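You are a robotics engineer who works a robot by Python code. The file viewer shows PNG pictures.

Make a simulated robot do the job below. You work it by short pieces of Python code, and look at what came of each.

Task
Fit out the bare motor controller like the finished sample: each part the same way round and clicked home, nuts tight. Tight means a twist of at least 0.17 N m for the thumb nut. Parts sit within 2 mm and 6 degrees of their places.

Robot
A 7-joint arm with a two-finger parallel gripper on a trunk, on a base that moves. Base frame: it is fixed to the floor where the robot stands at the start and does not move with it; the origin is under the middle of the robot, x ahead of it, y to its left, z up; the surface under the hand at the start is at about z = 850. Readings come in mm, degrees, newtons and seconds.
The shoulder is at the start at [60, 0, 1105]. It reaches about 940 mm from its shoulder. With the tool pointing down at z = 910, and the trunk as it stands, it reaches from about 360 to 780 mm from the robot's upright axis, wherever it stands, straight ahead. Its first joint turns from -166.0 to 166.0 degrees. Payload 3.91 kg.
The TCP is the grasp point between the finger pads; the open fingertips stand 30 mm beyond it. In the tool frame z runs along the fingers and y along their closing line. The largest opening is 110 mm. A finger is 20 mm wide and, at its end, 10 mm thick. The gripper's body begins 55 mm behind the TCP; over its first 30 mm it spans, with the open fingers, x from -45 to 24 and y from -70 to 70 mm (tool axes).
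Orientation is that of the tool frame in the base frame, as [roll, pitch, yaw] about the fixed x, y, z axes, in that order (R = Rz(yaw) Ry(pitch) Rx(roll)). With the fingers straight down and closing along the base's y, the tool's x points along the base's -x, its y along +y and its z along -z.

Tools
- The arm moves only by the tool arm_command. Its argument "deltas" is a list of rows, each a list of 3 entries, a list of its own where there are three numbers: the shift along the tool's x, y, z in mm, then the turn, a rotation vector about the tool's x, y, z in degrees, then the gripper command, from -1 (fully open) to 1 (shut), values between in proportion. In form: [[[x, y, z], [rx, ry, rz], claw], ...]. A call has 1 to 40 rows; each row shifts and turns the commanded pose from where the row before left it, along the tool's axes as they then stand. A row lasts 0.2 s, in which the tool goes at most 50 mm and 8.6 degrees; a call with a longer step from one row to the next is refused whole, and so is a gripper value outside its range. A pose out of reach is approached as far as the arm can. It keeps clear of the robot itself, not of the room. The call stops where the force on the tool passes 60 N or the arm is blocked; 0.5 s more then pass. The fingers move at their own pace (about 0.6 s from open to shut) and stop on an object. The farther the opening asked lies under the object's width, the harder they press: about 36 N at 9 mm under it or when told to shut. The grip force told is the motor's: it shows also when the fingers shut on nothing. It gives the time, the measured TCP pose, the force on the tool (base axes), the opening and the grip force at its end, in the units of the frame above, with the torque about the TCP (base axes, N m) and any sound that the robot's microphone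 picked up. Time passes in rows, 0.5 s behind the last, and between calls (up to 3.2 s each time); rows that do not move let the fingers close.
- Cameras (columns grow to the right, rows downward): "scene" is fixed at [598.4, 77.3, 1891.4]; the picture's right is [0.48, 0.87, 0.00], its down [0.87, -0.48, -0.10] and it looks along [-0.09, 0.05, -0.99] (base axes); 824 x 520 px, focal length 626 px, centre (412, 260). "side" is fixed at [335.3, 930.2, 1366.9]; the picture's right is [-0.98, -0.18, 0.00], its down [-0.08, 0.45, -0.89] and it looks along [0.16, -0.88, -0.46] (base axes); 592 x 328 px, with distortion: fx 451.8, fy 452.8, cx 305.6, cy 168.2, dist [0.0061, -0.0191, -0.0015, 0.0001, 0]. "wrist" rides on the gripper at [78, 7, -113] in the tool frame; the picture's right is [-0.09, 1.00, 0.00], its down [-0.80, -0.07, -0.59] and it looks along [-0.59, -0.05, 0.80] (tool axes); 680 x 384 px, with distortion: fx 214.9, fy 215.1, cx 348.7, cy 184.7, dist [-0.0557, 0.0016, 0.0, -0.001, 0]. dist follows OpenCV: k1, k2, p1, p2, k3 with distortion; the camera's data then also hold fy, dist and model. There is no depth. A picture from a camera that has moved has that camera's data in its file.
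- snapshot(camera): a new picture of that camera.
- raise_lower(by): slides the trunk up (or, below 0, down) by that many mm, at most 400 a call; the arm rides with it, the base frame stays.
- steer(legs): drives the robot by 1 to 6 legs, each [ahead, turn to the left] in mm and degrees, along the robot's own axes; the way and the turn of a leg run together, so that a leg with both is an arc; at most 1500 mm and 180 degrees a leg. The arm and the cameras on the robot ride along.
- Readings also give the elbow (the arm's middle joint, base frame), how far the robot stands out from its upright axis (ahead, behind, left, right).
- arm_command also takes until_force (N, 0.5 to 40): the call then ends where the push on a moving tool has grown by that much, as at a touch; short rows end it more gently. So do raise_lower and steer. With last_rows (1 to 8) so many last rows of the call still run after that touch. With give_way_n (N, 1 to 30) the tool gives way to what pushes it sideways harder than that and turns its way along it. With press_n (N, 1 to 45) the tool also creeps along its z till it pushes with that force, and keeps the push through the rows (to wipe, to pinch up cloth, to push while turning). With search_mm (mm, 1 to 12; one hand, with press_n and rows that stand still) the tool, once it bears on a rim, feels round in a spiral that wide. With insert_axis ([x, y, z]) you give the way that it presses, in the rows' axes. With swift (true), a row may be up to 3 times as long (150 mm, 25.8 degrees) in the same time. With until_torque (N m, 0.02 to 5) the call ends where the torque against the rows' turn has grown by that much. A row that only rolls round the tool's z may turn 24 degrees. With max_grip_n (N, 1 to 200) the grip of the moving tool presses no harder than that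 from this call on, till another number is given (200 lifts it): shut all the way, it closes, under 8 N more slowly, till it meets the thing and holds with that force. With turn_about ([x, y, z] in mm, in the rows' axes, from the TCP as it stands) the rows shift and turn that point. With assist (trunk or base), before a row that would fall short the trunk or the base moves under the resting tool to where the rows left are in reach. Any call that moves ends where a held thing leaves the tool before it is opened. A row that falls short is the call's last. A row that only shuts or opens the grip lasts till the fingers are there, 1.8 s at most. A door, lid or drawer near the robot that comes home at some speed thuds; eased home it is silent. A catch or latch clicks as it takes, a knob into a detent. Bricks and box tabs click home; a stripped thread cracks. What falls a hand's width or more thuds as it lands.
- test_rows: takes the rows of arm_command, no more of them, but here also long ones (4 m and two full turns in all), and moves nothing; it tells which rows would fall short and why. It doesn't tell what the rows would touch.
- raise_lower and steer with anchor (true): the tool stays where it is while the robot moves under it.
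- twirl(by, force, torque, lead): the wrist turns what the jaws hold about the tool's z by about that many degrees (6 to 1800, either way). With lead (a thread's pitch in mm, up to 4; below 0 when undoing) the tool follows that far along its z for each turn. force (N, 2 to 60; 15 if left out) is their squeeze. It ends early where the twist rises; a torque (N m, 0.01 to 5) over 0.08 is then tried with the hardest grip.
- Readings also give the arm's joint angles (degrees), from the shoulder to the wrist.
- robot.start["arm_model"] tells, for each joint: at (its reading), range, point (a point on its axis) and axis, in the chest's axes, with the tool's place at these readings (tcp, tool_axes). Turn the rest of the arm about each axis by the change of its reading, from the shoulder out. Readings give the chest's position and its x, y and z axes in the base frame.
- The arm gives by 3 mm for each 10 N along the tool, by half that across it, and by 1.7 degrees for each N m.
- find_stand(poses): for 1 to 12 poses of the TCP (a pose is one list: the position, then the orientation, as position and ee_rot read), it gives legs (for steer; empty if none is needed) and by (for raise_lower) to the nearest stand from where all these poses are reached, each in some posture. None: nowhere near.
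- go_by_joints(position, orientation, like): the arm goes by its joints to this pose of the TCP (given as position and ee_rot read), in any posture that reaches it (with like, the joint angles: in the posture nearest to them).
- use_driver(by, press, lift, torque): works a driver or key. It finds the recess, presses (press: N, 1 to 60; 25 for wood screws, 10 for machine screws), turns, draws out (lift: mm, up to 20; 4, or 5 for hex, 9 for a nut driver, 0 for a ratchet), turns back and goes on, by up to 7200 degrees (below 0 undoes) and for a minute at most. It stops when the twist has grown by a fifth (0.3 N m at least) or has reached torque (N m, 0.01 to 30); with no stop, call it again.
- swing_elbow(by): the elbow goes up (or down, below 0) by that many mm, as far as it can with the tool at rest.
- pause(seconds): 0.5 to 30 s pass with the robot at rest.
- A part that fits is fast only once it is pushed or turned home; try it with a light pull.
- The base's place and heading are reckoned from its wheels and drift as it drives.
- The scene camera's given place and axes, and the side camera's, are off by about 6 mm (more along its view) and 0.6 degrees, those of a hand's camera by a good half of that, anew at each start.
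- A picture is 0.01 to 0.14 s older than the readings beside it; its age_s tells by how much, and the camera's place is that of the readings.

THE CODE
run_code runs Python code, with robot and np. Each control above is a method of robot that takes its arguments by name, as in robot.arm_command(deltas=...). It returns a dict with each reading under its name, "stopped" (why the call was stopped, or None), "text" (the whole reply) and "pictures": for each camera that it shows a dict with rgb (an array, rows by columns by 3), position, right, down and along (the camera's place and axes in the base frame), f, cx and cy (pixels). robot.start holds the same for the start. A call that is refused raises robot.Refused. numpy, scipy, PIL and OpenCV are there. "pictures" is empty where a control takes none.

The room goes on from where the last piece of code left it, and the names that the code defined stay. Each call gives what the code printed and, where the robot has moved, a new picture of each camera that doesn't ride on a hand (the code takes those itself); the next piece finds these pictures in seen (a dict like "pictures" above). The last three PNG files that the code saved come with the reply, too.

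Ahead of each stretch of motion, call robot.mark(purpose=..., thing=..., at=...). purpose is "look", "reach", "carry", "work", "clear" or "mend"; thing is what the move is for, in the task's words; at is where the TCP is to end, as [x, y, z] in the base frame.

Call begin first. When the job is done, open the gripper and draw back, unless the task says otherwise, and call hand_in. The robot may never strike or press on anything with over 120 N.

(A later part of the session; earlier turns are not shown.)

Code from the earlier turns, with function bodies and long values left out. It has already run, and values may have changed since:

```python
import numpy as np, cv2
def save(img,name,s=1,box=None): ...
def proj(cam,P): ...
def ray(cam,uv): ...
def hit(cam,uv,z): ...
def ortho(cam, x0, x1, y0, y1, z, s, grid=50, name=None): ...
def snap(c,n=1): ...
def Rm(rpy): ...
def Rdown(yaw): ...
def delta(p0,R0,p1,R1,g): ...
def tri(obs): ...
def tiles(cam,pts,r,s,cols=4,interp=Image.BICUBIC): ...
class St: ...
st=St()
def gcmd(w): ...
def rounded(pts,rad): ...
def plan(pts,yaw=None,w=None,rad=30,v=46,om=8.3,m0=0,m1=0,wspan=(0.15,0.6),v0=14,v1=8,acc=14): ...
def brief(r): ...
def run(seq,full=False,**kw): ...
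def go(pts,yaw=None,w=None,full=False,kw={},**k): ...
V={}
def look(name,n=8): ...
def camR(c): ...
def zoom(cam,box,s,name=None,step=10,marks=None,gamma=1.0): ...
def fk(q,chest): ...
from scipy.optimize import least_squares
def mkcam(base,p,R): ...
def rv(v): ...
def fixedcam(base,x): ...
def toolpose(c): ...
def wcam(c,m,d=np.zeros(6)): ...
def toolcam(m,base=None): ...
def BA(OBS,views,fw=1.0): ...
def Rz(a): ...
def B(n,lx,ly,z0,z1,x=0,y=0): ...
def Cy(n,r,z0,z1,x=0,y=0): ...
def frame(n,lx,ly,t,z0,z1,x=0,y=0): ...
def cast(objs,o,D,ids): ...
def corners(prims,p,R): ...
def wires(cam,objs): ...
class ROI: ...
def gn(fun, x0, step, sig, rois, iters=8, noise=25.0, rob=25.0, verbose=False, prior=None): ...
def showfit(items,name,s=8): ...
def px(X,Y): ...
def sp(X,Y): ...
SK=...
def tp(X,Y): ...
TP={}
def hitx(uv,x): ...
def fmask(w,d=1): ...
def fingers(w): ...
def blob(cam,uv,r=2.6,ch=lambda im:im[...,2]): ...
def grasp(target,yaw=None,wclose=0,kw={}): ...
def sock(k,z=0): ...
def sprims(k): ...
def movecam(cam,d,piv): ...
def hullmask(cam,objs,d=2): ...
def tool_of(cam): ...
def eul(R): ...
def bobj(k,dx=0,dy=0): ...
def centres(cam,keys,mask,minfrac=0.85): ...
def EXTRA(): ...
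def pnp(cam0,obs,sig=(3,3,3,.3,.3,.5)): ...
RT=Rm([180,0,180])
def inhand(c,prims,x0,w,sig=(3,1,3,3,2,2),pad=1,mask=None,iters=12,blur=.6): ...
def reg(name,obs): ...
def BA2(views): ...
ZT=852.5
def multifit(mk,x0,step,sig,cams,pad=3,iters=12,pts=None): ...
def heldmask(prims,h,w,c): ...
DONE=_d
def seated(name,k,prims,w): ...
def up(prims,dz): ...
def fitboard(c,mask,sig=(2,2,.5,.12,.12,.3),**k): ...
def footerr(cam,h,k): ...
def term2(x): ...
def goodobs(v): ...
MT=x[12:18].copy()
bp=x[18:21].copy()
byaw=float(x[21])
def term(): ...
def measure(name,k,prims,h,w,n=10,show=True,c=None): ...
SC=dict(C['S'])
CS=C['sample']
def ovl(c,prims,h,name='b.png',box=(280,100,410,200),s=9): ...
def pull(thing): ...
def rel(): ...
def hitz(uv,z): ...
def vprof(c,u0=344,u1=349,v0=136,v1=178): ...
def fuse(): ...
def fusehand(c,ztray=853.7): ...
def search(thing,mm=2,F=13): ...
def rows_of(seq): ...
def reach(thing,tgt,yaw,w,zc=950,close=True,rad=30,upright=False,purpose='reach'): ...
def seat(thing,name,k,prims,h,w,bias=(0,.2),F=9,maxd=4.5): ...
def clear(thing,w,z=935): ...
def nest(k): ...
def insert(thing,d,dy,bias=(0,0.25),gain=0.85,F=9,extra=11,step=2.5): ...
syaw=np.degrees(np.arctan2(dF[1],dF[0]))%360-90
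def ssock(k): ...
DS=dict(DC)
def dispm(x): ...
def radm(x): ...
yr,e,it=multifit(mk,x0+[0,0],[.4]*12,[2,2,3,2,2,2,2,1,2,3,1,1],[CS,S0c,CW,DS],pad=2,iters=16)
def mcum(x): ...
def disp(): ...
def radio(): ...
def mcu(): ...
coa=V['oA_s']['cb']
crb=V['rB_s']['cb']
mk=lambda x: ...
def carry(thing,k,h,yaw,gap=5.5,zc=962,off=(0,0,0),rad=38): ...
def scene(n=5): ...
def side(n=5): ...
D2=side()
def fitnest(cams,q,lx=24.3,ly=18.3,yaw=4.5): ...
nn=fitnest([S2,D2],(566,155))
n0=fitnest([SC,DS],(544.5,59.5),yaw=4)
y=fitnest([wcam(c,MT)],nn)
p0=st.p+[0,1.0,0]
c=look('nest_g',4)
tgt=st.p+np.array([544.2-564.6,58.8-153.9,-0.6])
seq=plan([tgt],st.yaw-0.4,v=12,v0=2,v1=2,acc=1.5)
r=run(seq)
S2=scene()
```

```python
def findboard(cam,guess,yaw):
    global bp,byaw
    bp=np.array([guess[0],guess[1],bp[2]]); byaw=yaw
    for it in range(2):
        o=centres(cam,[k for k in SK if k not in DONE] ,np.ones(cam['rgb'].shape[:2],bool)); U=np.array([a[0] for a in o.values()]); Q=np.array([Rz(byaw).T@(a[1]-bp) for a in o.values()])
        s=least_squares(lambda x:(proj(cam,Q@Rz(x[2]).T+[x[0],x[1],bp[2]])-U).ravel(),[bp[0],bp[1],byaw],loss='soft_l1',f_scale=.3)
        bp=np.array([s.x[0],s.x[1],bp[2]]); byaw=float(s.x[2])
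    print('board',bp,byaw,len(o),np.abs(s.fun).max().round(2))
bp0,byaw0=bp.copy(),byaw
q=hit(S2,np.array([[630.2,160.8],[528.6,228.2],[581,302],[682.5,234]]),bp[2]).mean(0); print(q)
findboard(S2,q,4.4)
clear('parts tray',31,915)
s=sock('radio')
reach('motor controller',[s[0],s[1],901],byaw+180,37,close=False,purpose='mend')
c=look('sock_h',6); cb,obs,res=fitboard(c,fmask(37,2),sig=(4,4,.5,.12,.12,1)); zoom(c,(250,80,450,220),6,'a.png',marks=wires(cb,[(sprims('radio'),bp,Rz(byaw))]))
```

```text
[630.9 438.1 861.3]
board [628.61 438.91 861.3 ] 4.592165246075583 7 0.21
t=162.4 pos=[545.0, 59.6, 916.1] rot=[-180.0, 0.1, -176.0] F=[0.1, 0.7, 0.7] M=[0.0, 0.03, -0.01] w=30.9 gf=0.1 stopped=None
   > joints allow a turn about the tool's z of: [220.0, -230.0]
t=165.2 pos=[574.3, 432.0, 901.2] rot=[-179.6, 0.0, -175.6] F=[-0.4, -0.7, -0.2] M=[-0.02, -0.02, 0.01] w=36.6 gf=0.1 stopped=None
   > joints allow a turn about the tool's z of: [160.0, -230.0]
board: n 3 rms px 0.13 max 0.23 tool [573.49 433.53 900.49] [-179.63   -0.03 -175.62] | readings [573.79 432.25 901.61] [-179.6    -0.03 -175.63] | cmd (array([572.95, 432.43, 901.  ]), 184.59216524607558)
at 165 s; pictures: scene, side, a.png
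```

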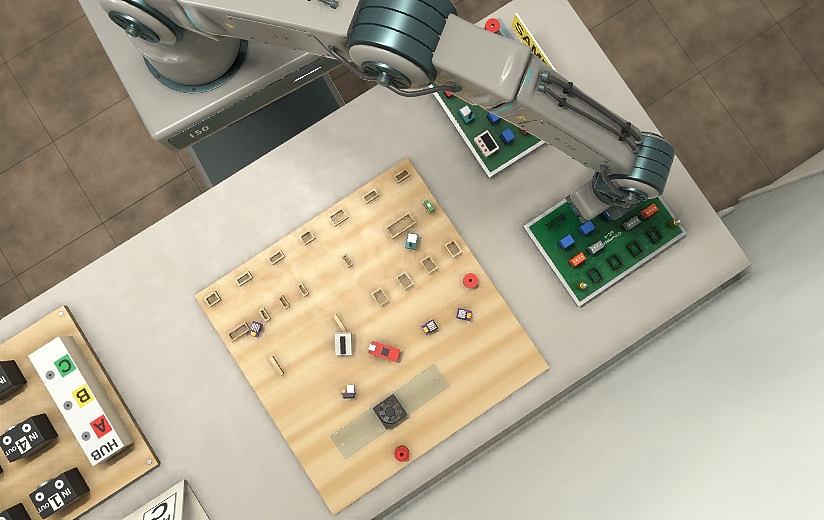

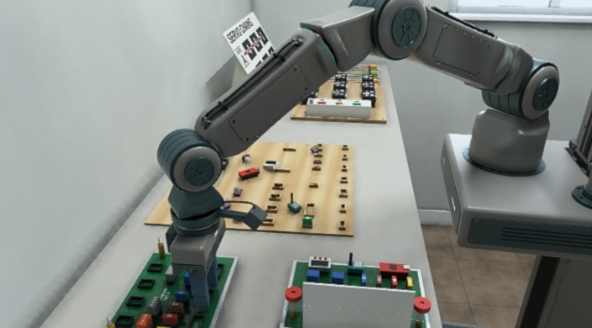

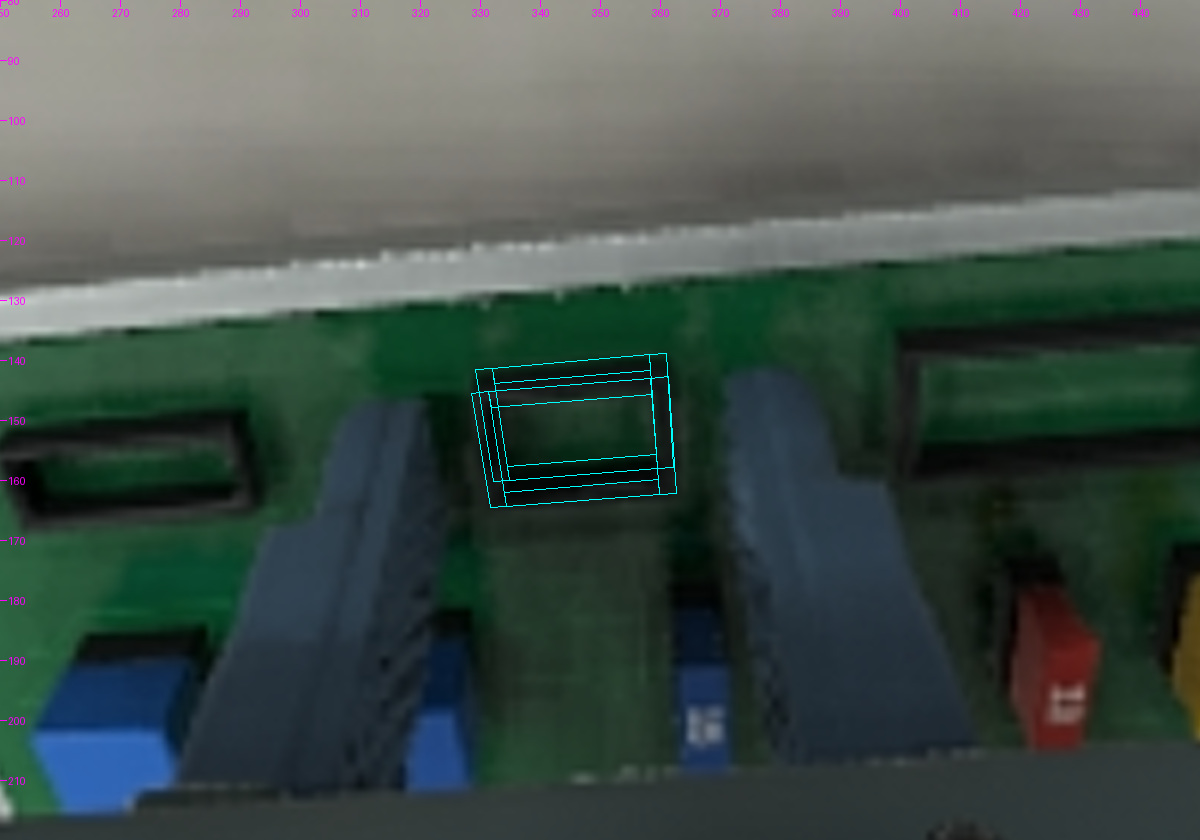

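```python
robot.mark(purpose='mend',thing='motor controller',at=[573,432.5,893.5])
p0=st.p+[0,-0.4,0]; seq=[(p0+[0,0,-d_],st.yaw,37) for d_ in(2.5,5,7)]+[(p0+[0,0,-7],st.yaw,0)]
r=run(seq,until_force=4,last_rows=1)
if 23<r['gripper_width']<26 and abs(r['force'][2])<4:
    tgt=st.p+np.array([-42.6,-88.9,0]); robot.mark(purpose='mend',thing='motor controller',at=[float(v) for v in tgt])
    seq=plan([tgt],st.yaw-0.2,v=12,v0=2,v1=2,acc=1.5); r=run(seq,until_force=25)
```

```text
t=166.5 pos=[572.5, 433.0, 893.6] rot=[-179.7, 0.0, -175.6] F=[0.2, -0.3, 1.3] M=[0.03, -0.01, 0.01] w=24.8 gf=35.9 stopped=None
   > joints allow a turn about the tool's z of: [160.0, -230.0]
t=171.1 pos=[531.1, 348.7, 894.2] rot=[179.9, 0.2, -174.6] F=[1.4, 8.9, 2.8] M=[0.0, -0.15, 0.51] w=25.2 gf=36.0 stopped=None
   > joints allow a turn about the tool's z of: [180.0, -240.0]
at 171 s; pictures: scene, side
```

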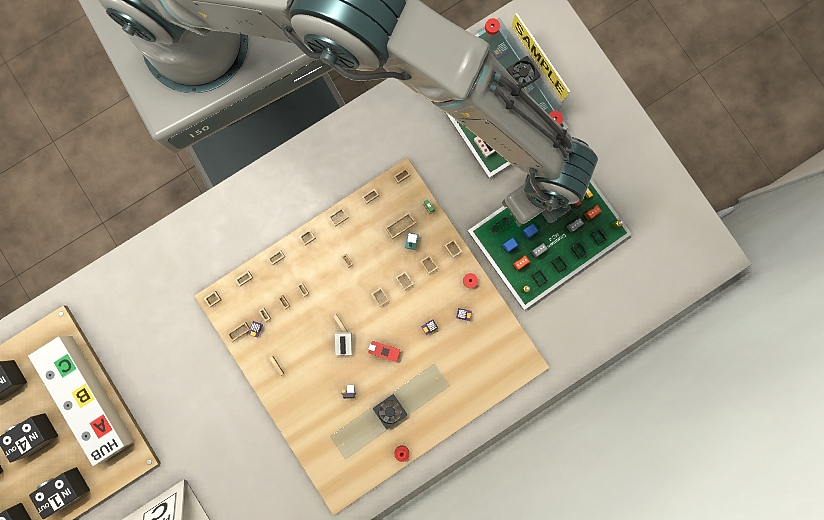

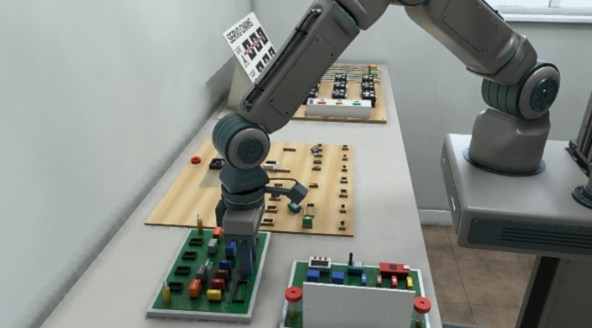

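```python
S3=scene(); D3=side()
ortho(S3,420,830,-200,240,864,3.4,name='a.png')
its=[]
def drvm(x):
    lx,ly,zb,sx,sl,sw,sh,px_,pl,pw,ph=x
    return [B('pcb',lx,ly,zb,zb+1.6),B('plug',18,12,1,zb),B('sink',sl,sw,zb+1.6,sh,sx),B('pot',pl,pw,zb+1.6,ph,px_)]
x0=[24,18,8,3,13,13,21,-8,6,7,13]
mk=lambda x:[(drvm(x[:11]),np.array([x[11],x[12],853.7]),Rz(x[13]))]
for nm,q in(('dA',(639,147.2,232)),('dB',(627.3,88.9,92))):
    y,e,it=multifit(mk,x0+list(q),[.4]*13+[1.5],[2,2,2,2,2,2,3,2,1,1,2,3,3,8],[coa,crb,SC,DS,V['gB_s']['cb'],V['rA_s']['cb']],pad=2,iters=18); print(nm,y,e); its+=it
    if nm=='dA': DVM=y[:11].copy()
showfit(its,'b.png',7)
```

```text
dA [ 23.63  16.83   7.16   4.    10.96  10.82  20.33  -7.08   6.3    8.04  13.81 638.57 146.49 226.66] 21.99240038372112
dB [ 22.53  16.74   7.15   2.09   9.05  11.46  19.66  -7.56   5.58   8.71  19.7  626.08  88.68  92.39] 23.75701115047346
at 171 s; pictures: a.png, b.png
```

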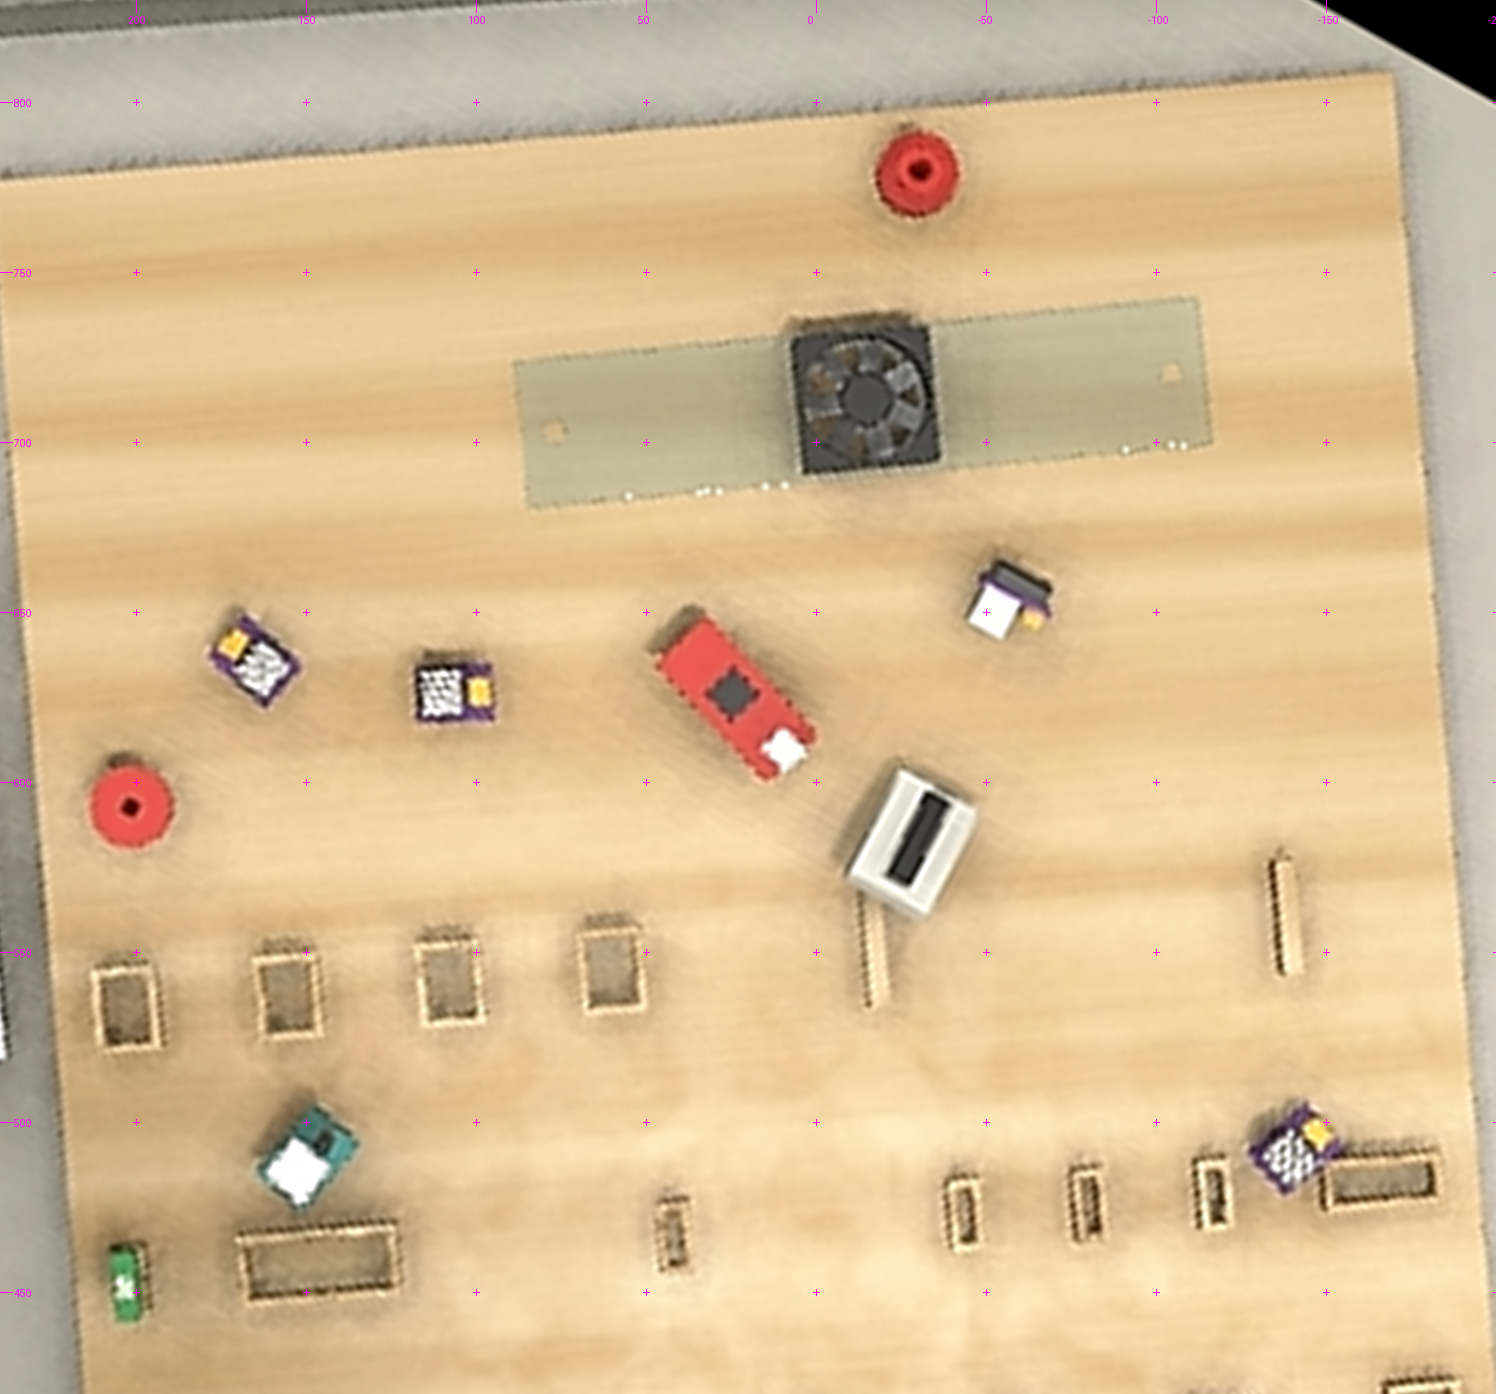

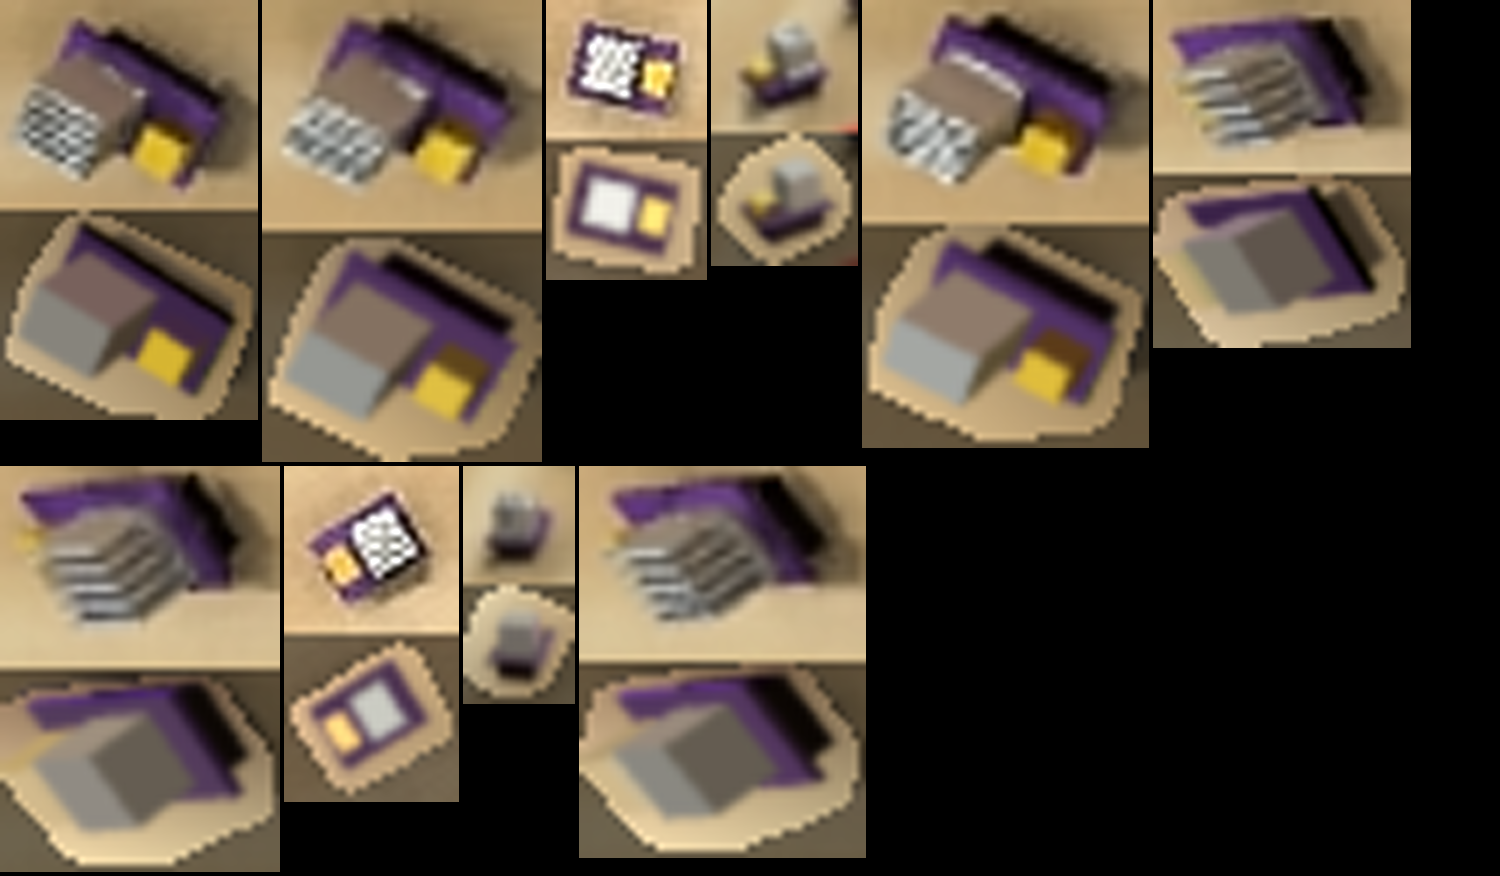

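```python
def drv(): return drvm([23.2,17,7.2,3.6,11.5,11.3,20.3,-7.2,6.2,7.5,13.5])
def locate(name,prims,x0,cams,sig=(4,4,.01,10)):
    mk=lambda x:[(prims,np.array(x[:3]),Rz(x[3]))]
    y,e,it=multifit(mk,x0,[.4,.4,.4,1.5],sig,cams,pad=2,iters=16); print(name,y,round(e,1)); return y,it
its=[]
TP['radio'],it=locate('radio',radio(),[490,149.5,852.5,47],[S3,D3]); its+=it
TP['mcu'],it=locate('mcu',mcu()+[B('plug',14,40,1,7)],[624.5,24,853.7,135],[S3,D3]); its+=it
for k,q in(('dA',(635.5,165.3,228)),('dB',(626.5,106.5,91)),('dC',(492.5,-140.5,128))):
    TP[k],it=locate(k,drv(),[q[0],q[1],853.7,q[2]],[S3,D3]); its+=it
showfit(its,'b.png',7)
robot.mark(purpose='clear',thing='motor controller',at=[531,349,925])
p=st.p+[0.3,2.2,0.5]; seq=[(p,st.yaw,34),(p,st.yaw,34)]; st0=(st.p,st.w); st.p,st.w=p,34; seq+=plan([[p[0],p[1],925]],v0=8,v1=16); st.p,st.w=st0; run(seq)
y=TP['radio']; gp=y[:3]+Rz(y[3])@np.array([0,-2,0])
reach('radio module',[gp[0],gp[1],906],y[3]+270,26,close=False,zc=948)
c=look('radio_h',10); cm=wcam(c,MT); y2,it=locate('radio',radio(),y,[cm],sig=(4,4,.01,5)); y3,it=locate('radio',radio(),y,[cm],sig=(4,4,3,5)); print(toolpose(c)[0],st.p)
zoom(c,(270,90,420,220),8,'a.png',marks=wires(cm,[(radio(),y2[:3],Rz(y2[3]))]))
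```

```text
radio [489.58 149.31 852.49  48.25] 33.6
mcu [624.34  23.86 853.7  132.94] 16.2
dA [635.62 165.4  853.7  228.03] 30.2
dB [626.56 106.26 853.7   90.26] 33.4
dC [ 492.42 -140.36  853.7   125.56] 38.1
t=172.6 pos=[529.3, 346.4, 924.1] rot=[-179.8, 0.0, -175.6] F=[0.9, -0.5, 0.0] M=[0.01, 0.0, -0.02] w=33.7 gf=0.1 stopped=None
   > joints allow a turn about the tool's z of: [180.0, -240.0]
t=176.8 pos=[489.5, 149.6, 904.7] rot=[179.8, -0.3, -41.5] F=[0.5, -0.7, 0.3] M=[0.0, -0.02, -0.01] w=26.3 gf=0.2 stopped=None
   > joints allow a turn about the tool's z of: [350.0, -110.0]
radio [489.28 149.05 852.49  50.57] 15.3
radio [488.52 149.67 851.84  51.1 ] 15.5
[488.93 150.01 904.96] [491.07 147.98 906.  ]
at 177 s; pictures: scene, side, b.png, a.png
```

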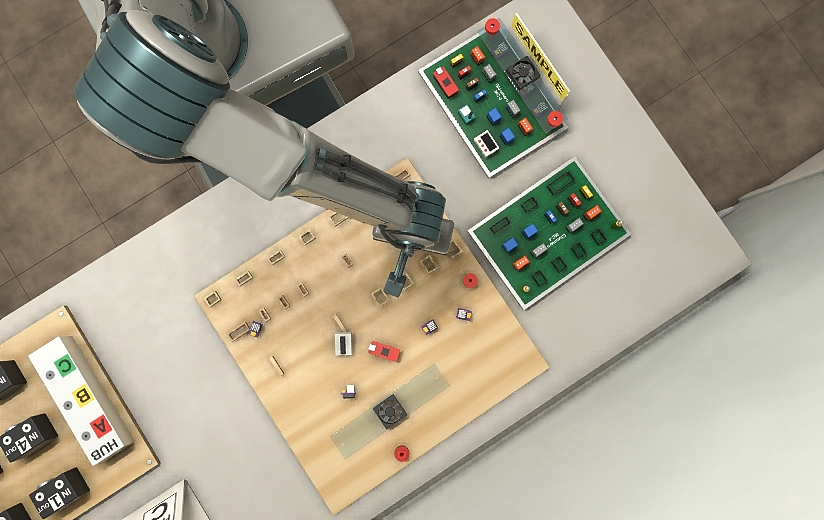

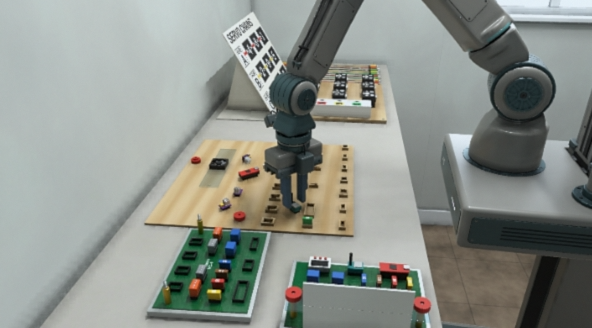

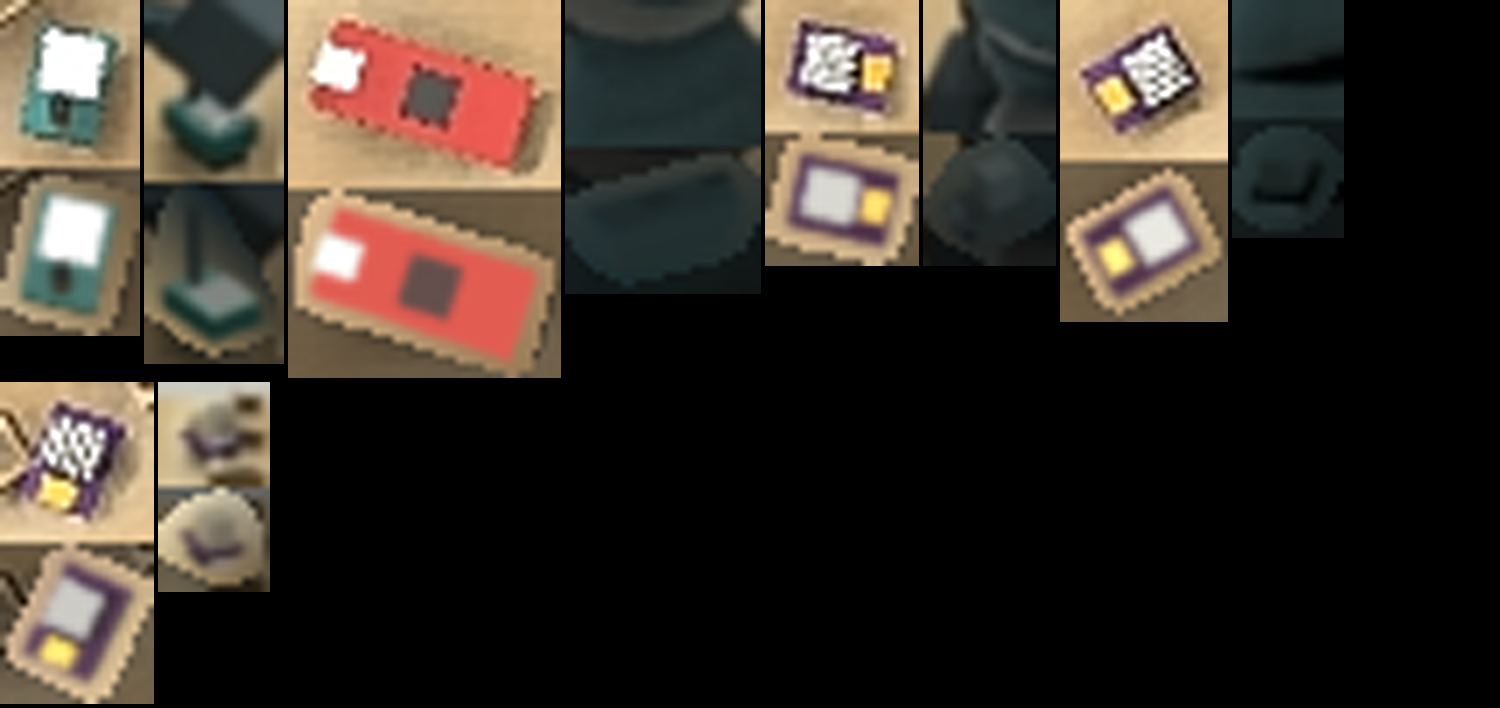

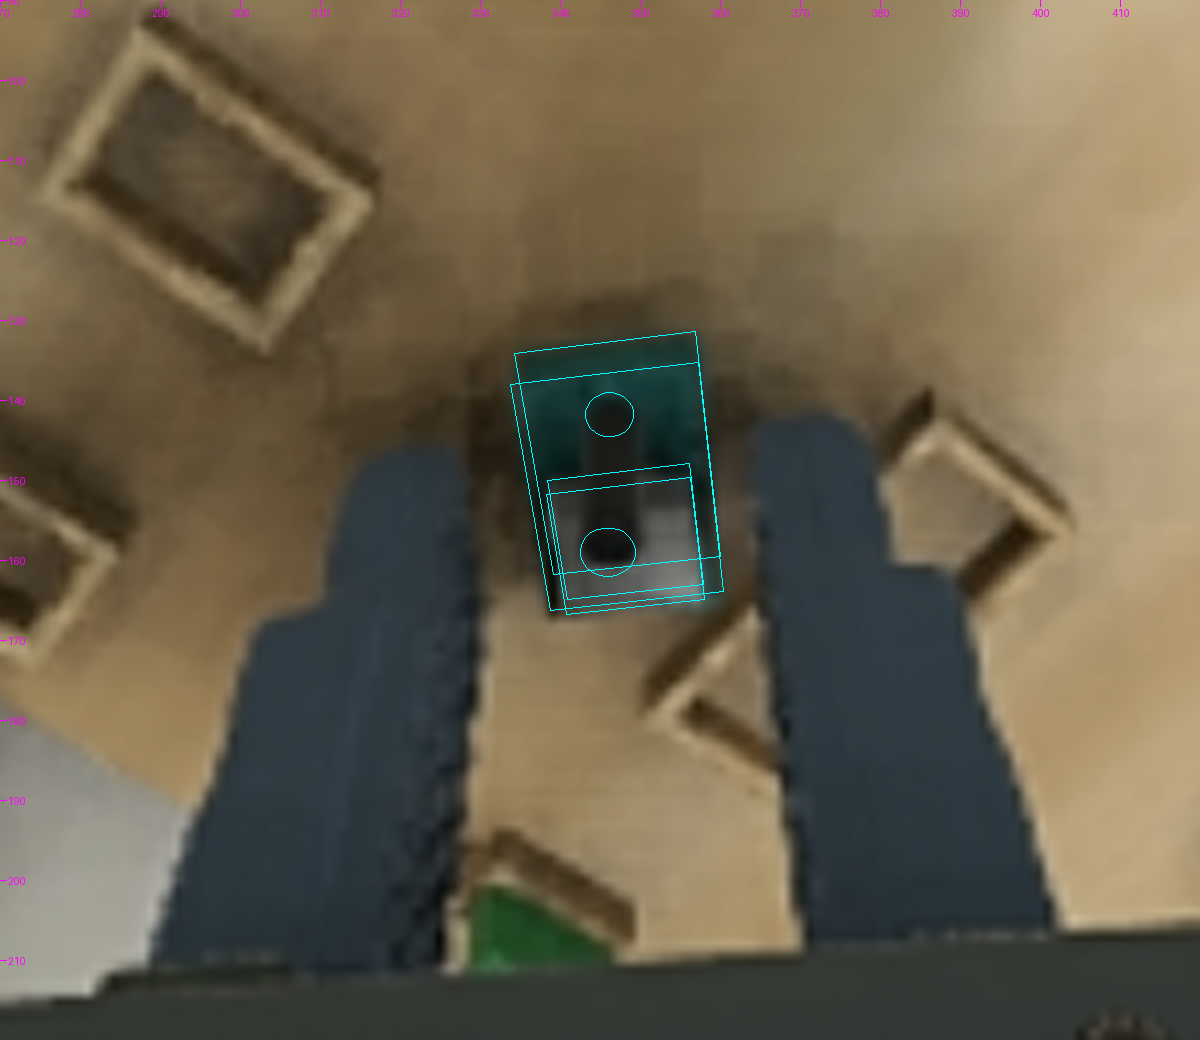

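```python
def finegrasp(thing,c,gp,yaw,purpose='reach',F=4):
    tp_=toolpose(c)[0]; tgt=st.p+(np.array(gp)-tp_); dyaw=(yaw-eul(toolpose(c)[1])[2]+180)%360-180
    robot.mark(purpose=purpose,thing=thing,at=list(map(float,gp)))
    mid=np.r_[tgt[:2],st.p[2]-min(3,(st.p[2]-tgt[2])*.3)]
    seq=[(mid,st.yaw+dyaw,st.w)]; n=int(np.ceil((mid[2]-tgt[2])/4.5)); seq+=[(mid+(tgt-mid)*(i+1)/n,st.yaw+dyaw,st.w) for i in range(n)]; seq.append((tgt,st.yaw+dyaw,0))
    r=run(seq,until_force=F)
    if r['stopped']: st.p[2]=r['position'][2]
    return r
gp=y2[:3]+Rz(y2[3])@np.array([0,-3,0]); gp[2]=894.2
r=finegrasp('radio module',c,gp,y2[3]+270)
c=look('radio_g',10); tp_=toolpose(c)[0]; print(tp_,st.p)
for sg in(.01,3):
    h,e,it=inhand(c,radio(),[-3,-.4,tp_[2]-852.3,-90,0,0],17.8,sig=(3,.5,sg,1,.01,.01),iters=20,pad=2); print(h,e)
ovl(c,radio(),h,box=(295,120,400,200),s=12)
S4=scene(); q=np.array([586.5,352]); findboard(S4,q,5)
```

```text
t=178.3 pos=[491.8, 145.8, 894.3] rot=[-179.7, -0.2, -39.8] F=[0.7, -1.0, 0.1] M=[-0.03, -0.01, -0.03] w=16.9 gf=35.5 stopped=None
   > joints allow a turn about the tool's z of: [350.0, -100.0]
[492.21 145.51 893.99] [493.73 145.12 895.24]
[ -3.54  -0.24  41.69 -89.31   0.    -0.  ] 12.785273803885369
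[ -5.95  -0.45  44.88 -89.43   0.     0.  ] 12.789051540542527
board [586.91 355.04 861.3 ] 5.575229430167804 7 0.55
at 178 s; pictures: scene, side, b.png
```

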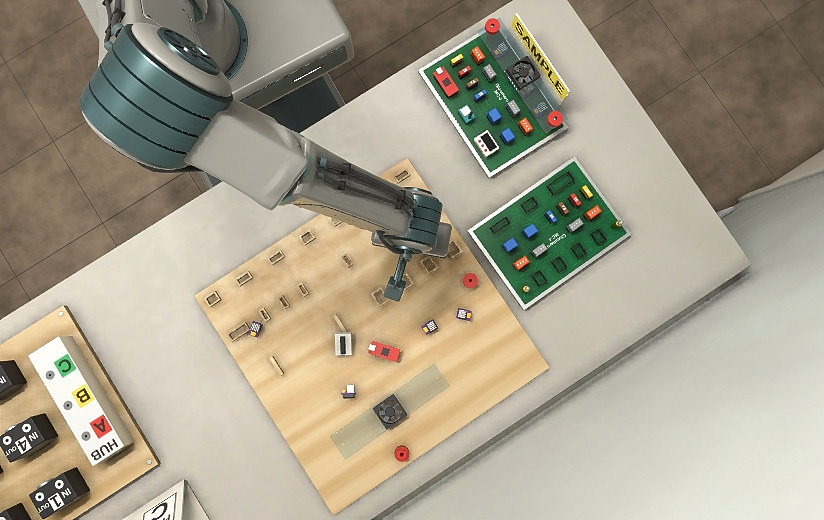

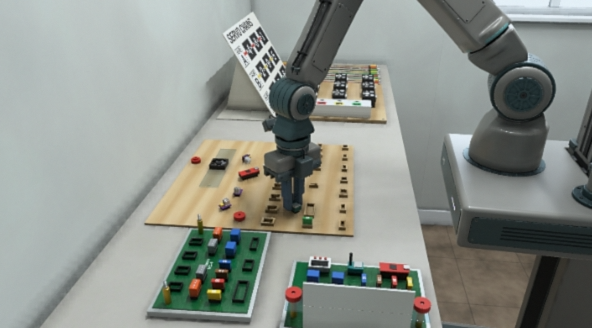

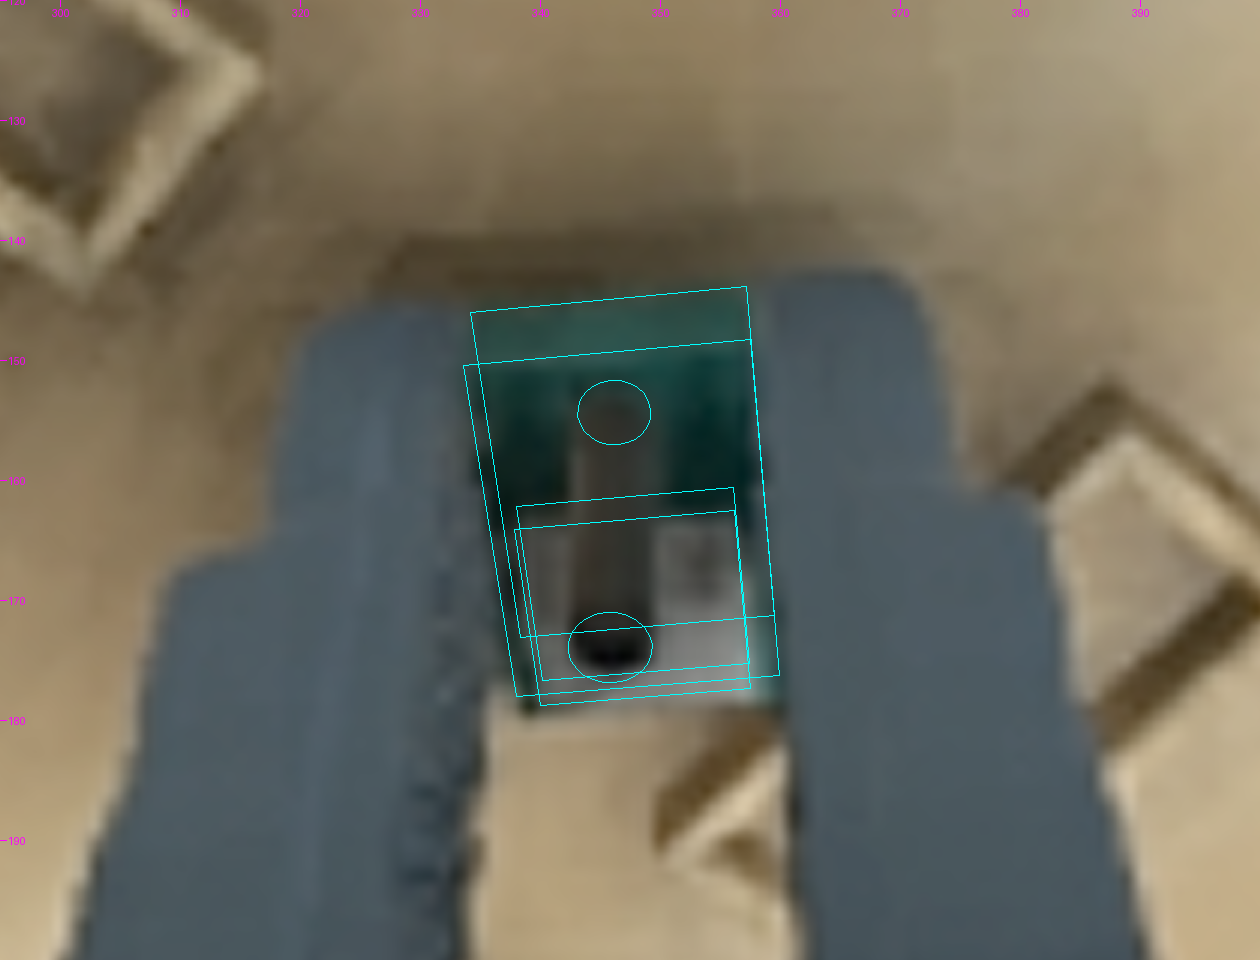

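```python
def shapefit(shape,s0,ssig,views,iters=16,pad=2):
    # views: (camera, pose0 [x,y,z,yaw], base rotation, mask, extra objects, sigma of the pose)
    n=len(s0); x0=np.r_[s0,np.concatenate([v[1] for v in views])]; sig=np.r_[ssig,np.concatenate([v[5] for v in views])]
    mk=lambda x,i:[(shape(x[:n]),x[n+4*i:n+4*i+3],views[i][2]@Rz(x[n+4*i+3]))]+views[i][4]
    rr=[ROI(v[0],corners(*mk(x0,i)[0]),pad=pad,mask=v[3]) for i,v in enumerate(views)]
    cache={}
    def f(x):
        out=[]
        for i,a in enumerate(rr):
            key=(i,x[:n].tobytes(),x[n+4*i:n+4*i+4].tobytes(),a.wt.sum())
            if key not in cache:
                if len(cache)>400: cache.clear()
                cache[key]=(a.res(views[i][0],mk(x,i)),a.last)
            out.append(cache[key][0]); a.last=cache[key][1]
        return out
    x,sd,e=gn(f,x0,np.r_[[.4]*n,[.3,.3,.4,1]*len(views)],sig,rr,noise=12,iters=iters)
    return x[:n],x[n:].reshape(-1,4),[(a,views[i][0],mk(x,i)) for i,a in enumerate(rr)]
I3=np.eye(3); tz=toolpose(V['radio_g'])[0][2]-852.3
def tview(v,pose,sig=(3,3,.01,4)): return (wcam(V[v],MT),np.array(pose,float),I3,fmask(V[v]['gw'],2),[],sig)
def hview(v,pose,w,sig=(3,.5,.01,1)): return (toolcam(MT,V[v]),np.array(pose,float),RT,None,[(fingers(w),np.zeros(3),I3)],sig)
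views=[tview('radio_h',y2),tview('oA_h',[488.6,131.3,852.3,45.2]),tview('nest_h',[511,243.7,852.3,49]),hview('radio_g',[-3.8,-.4,tz,-90],17.8),(CS,np.r_[ssock('radio'),syaw],I3,None,[],(2,2,.01,1))]
s,ps,its=shapefit(radm,[18,26,16,9,4,14,14,1.8,-8.5,41],[1,1,1,2,1,1,1,1,1,3],views); print(s,'\n',ps); showfit(its,'a.png')
yr[:10]=s; h=np.r_[ps[3],0,0]; ovl(V['radio_g'],radio(),h,box=(295,120,400,200),s=12)
```

```text
[17.38 25.12 19.94 11.41  4.05 13.83 13.41  2.49 -8.27 43.88] 
 [[489.15 148.87 852.49  51.21]
 [486.49 131.16 852.31  44.42]
 [510.21 241.53 852.29  49.35]
 [ -3.06   0.01  41.69 -88.4 ]
 [349.05 331.06 860.7   93.57]]
at 178 s; pictures: a.png, b.png
```

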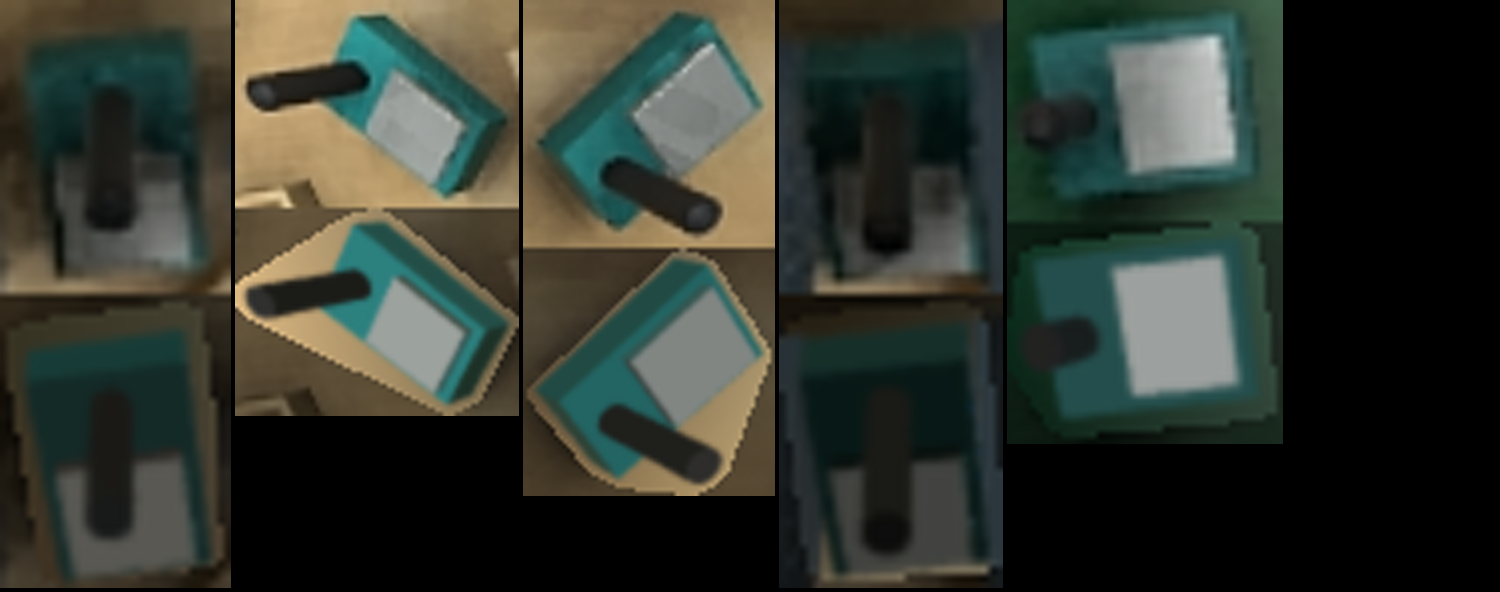

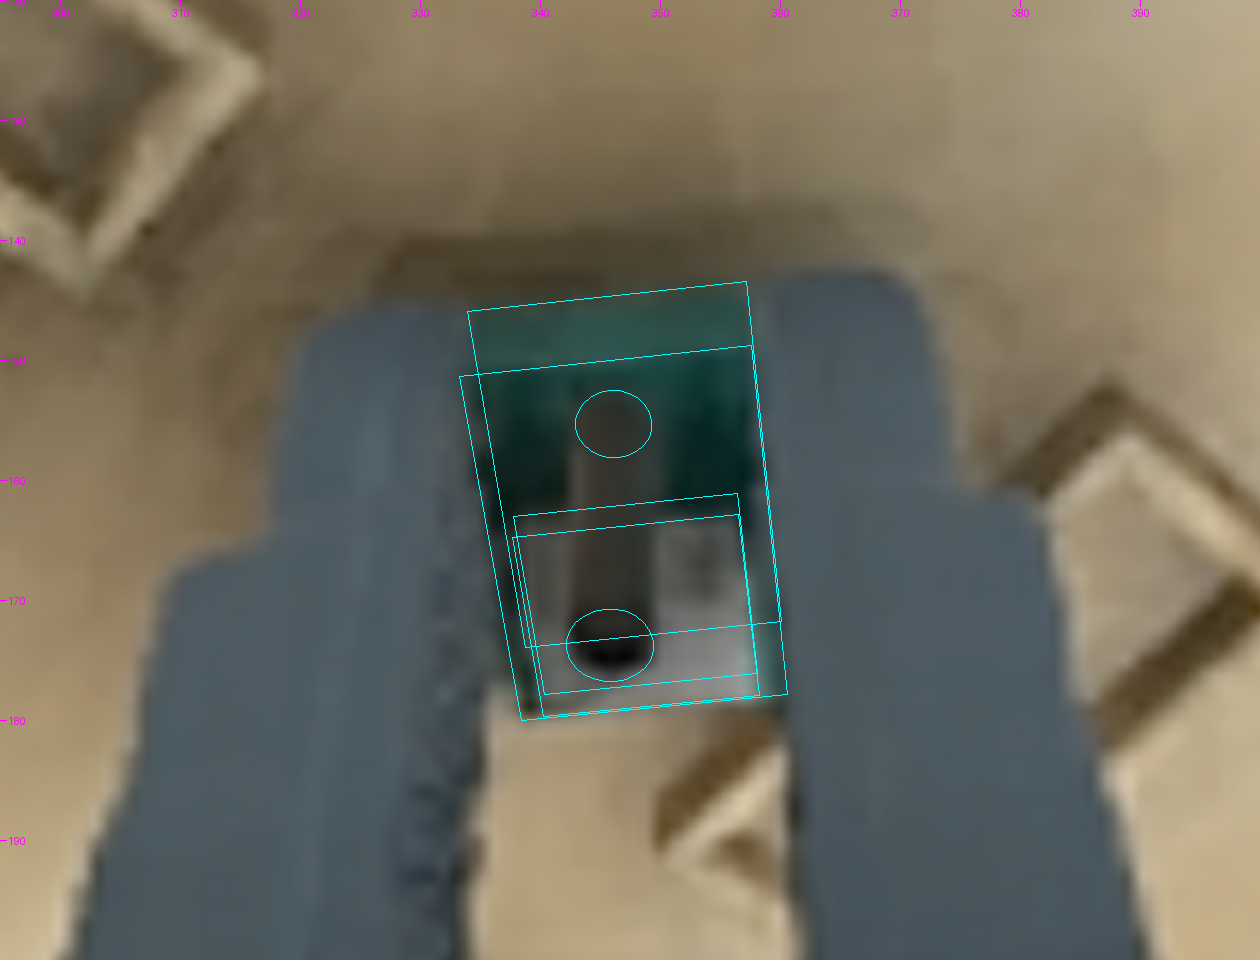

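```python
yr[:10]=[17.6,25.4,16.8,9,4.1,13.8,13.5,2.5,-8.3,41.5]
h=np.array([-4.4,-0.35,41.7,-89.7,0,0])
carry('radio module','radio',h,byaw+270,gap=6,zc=958)
d,dy=measure('radio_s','radio',radio(),h,16.9); print({k:(o[2].round(2).tolist(),round(o[3],1)) for k,o in V['radio_s']['obs'].items()})
save(V['radio_s']['rgb'],'b.png',2)
```

```text
t=180.7 pos=[531.1, 345.5, 914.2] rot=[-180.0, 0.2, -84.5] F=[-0.5, 0.1, 1.2] M=[-0.01, -0.01, 0.01] w=16.9 gf=36.2 stopped=None
   > joints allow a turn about the tool's z of: [270.0, -150.0]
board: n 9 rms px 0.23 max 0.52 tool [530.26 342.62 914.53] [-179.99    0.05  -84.62] | readings [530.98 345.07 914.04] [-179.98    0.13  -84.5 ] | cmd (array([531.45, 343.2 , 915.9 ]), 275.5752294301678)
-> to socket [  1.18   0.54 -11.53] yaw -0.10
{'disp': ([0.3, 0.21], 7.7), 'rel1': ([-0.22, -0.24], 6.1), 'rel2': ([-0.17, -0.35], 5.4), 'to1': ([-0.05, -0.11], 8.9), 'tg1': ([-0.14, -0.04], 8.8), 'tg2': ([0.02, -0.1], 5.6), 'd1': ([-0.06, 0.08], 7.8), 'd2': ([0.03, 0.11], 6.7), 'd3': ([0.03, 0.17], 7.0)}
at 181 s; pictures: scene, side, a.png, b.png
```

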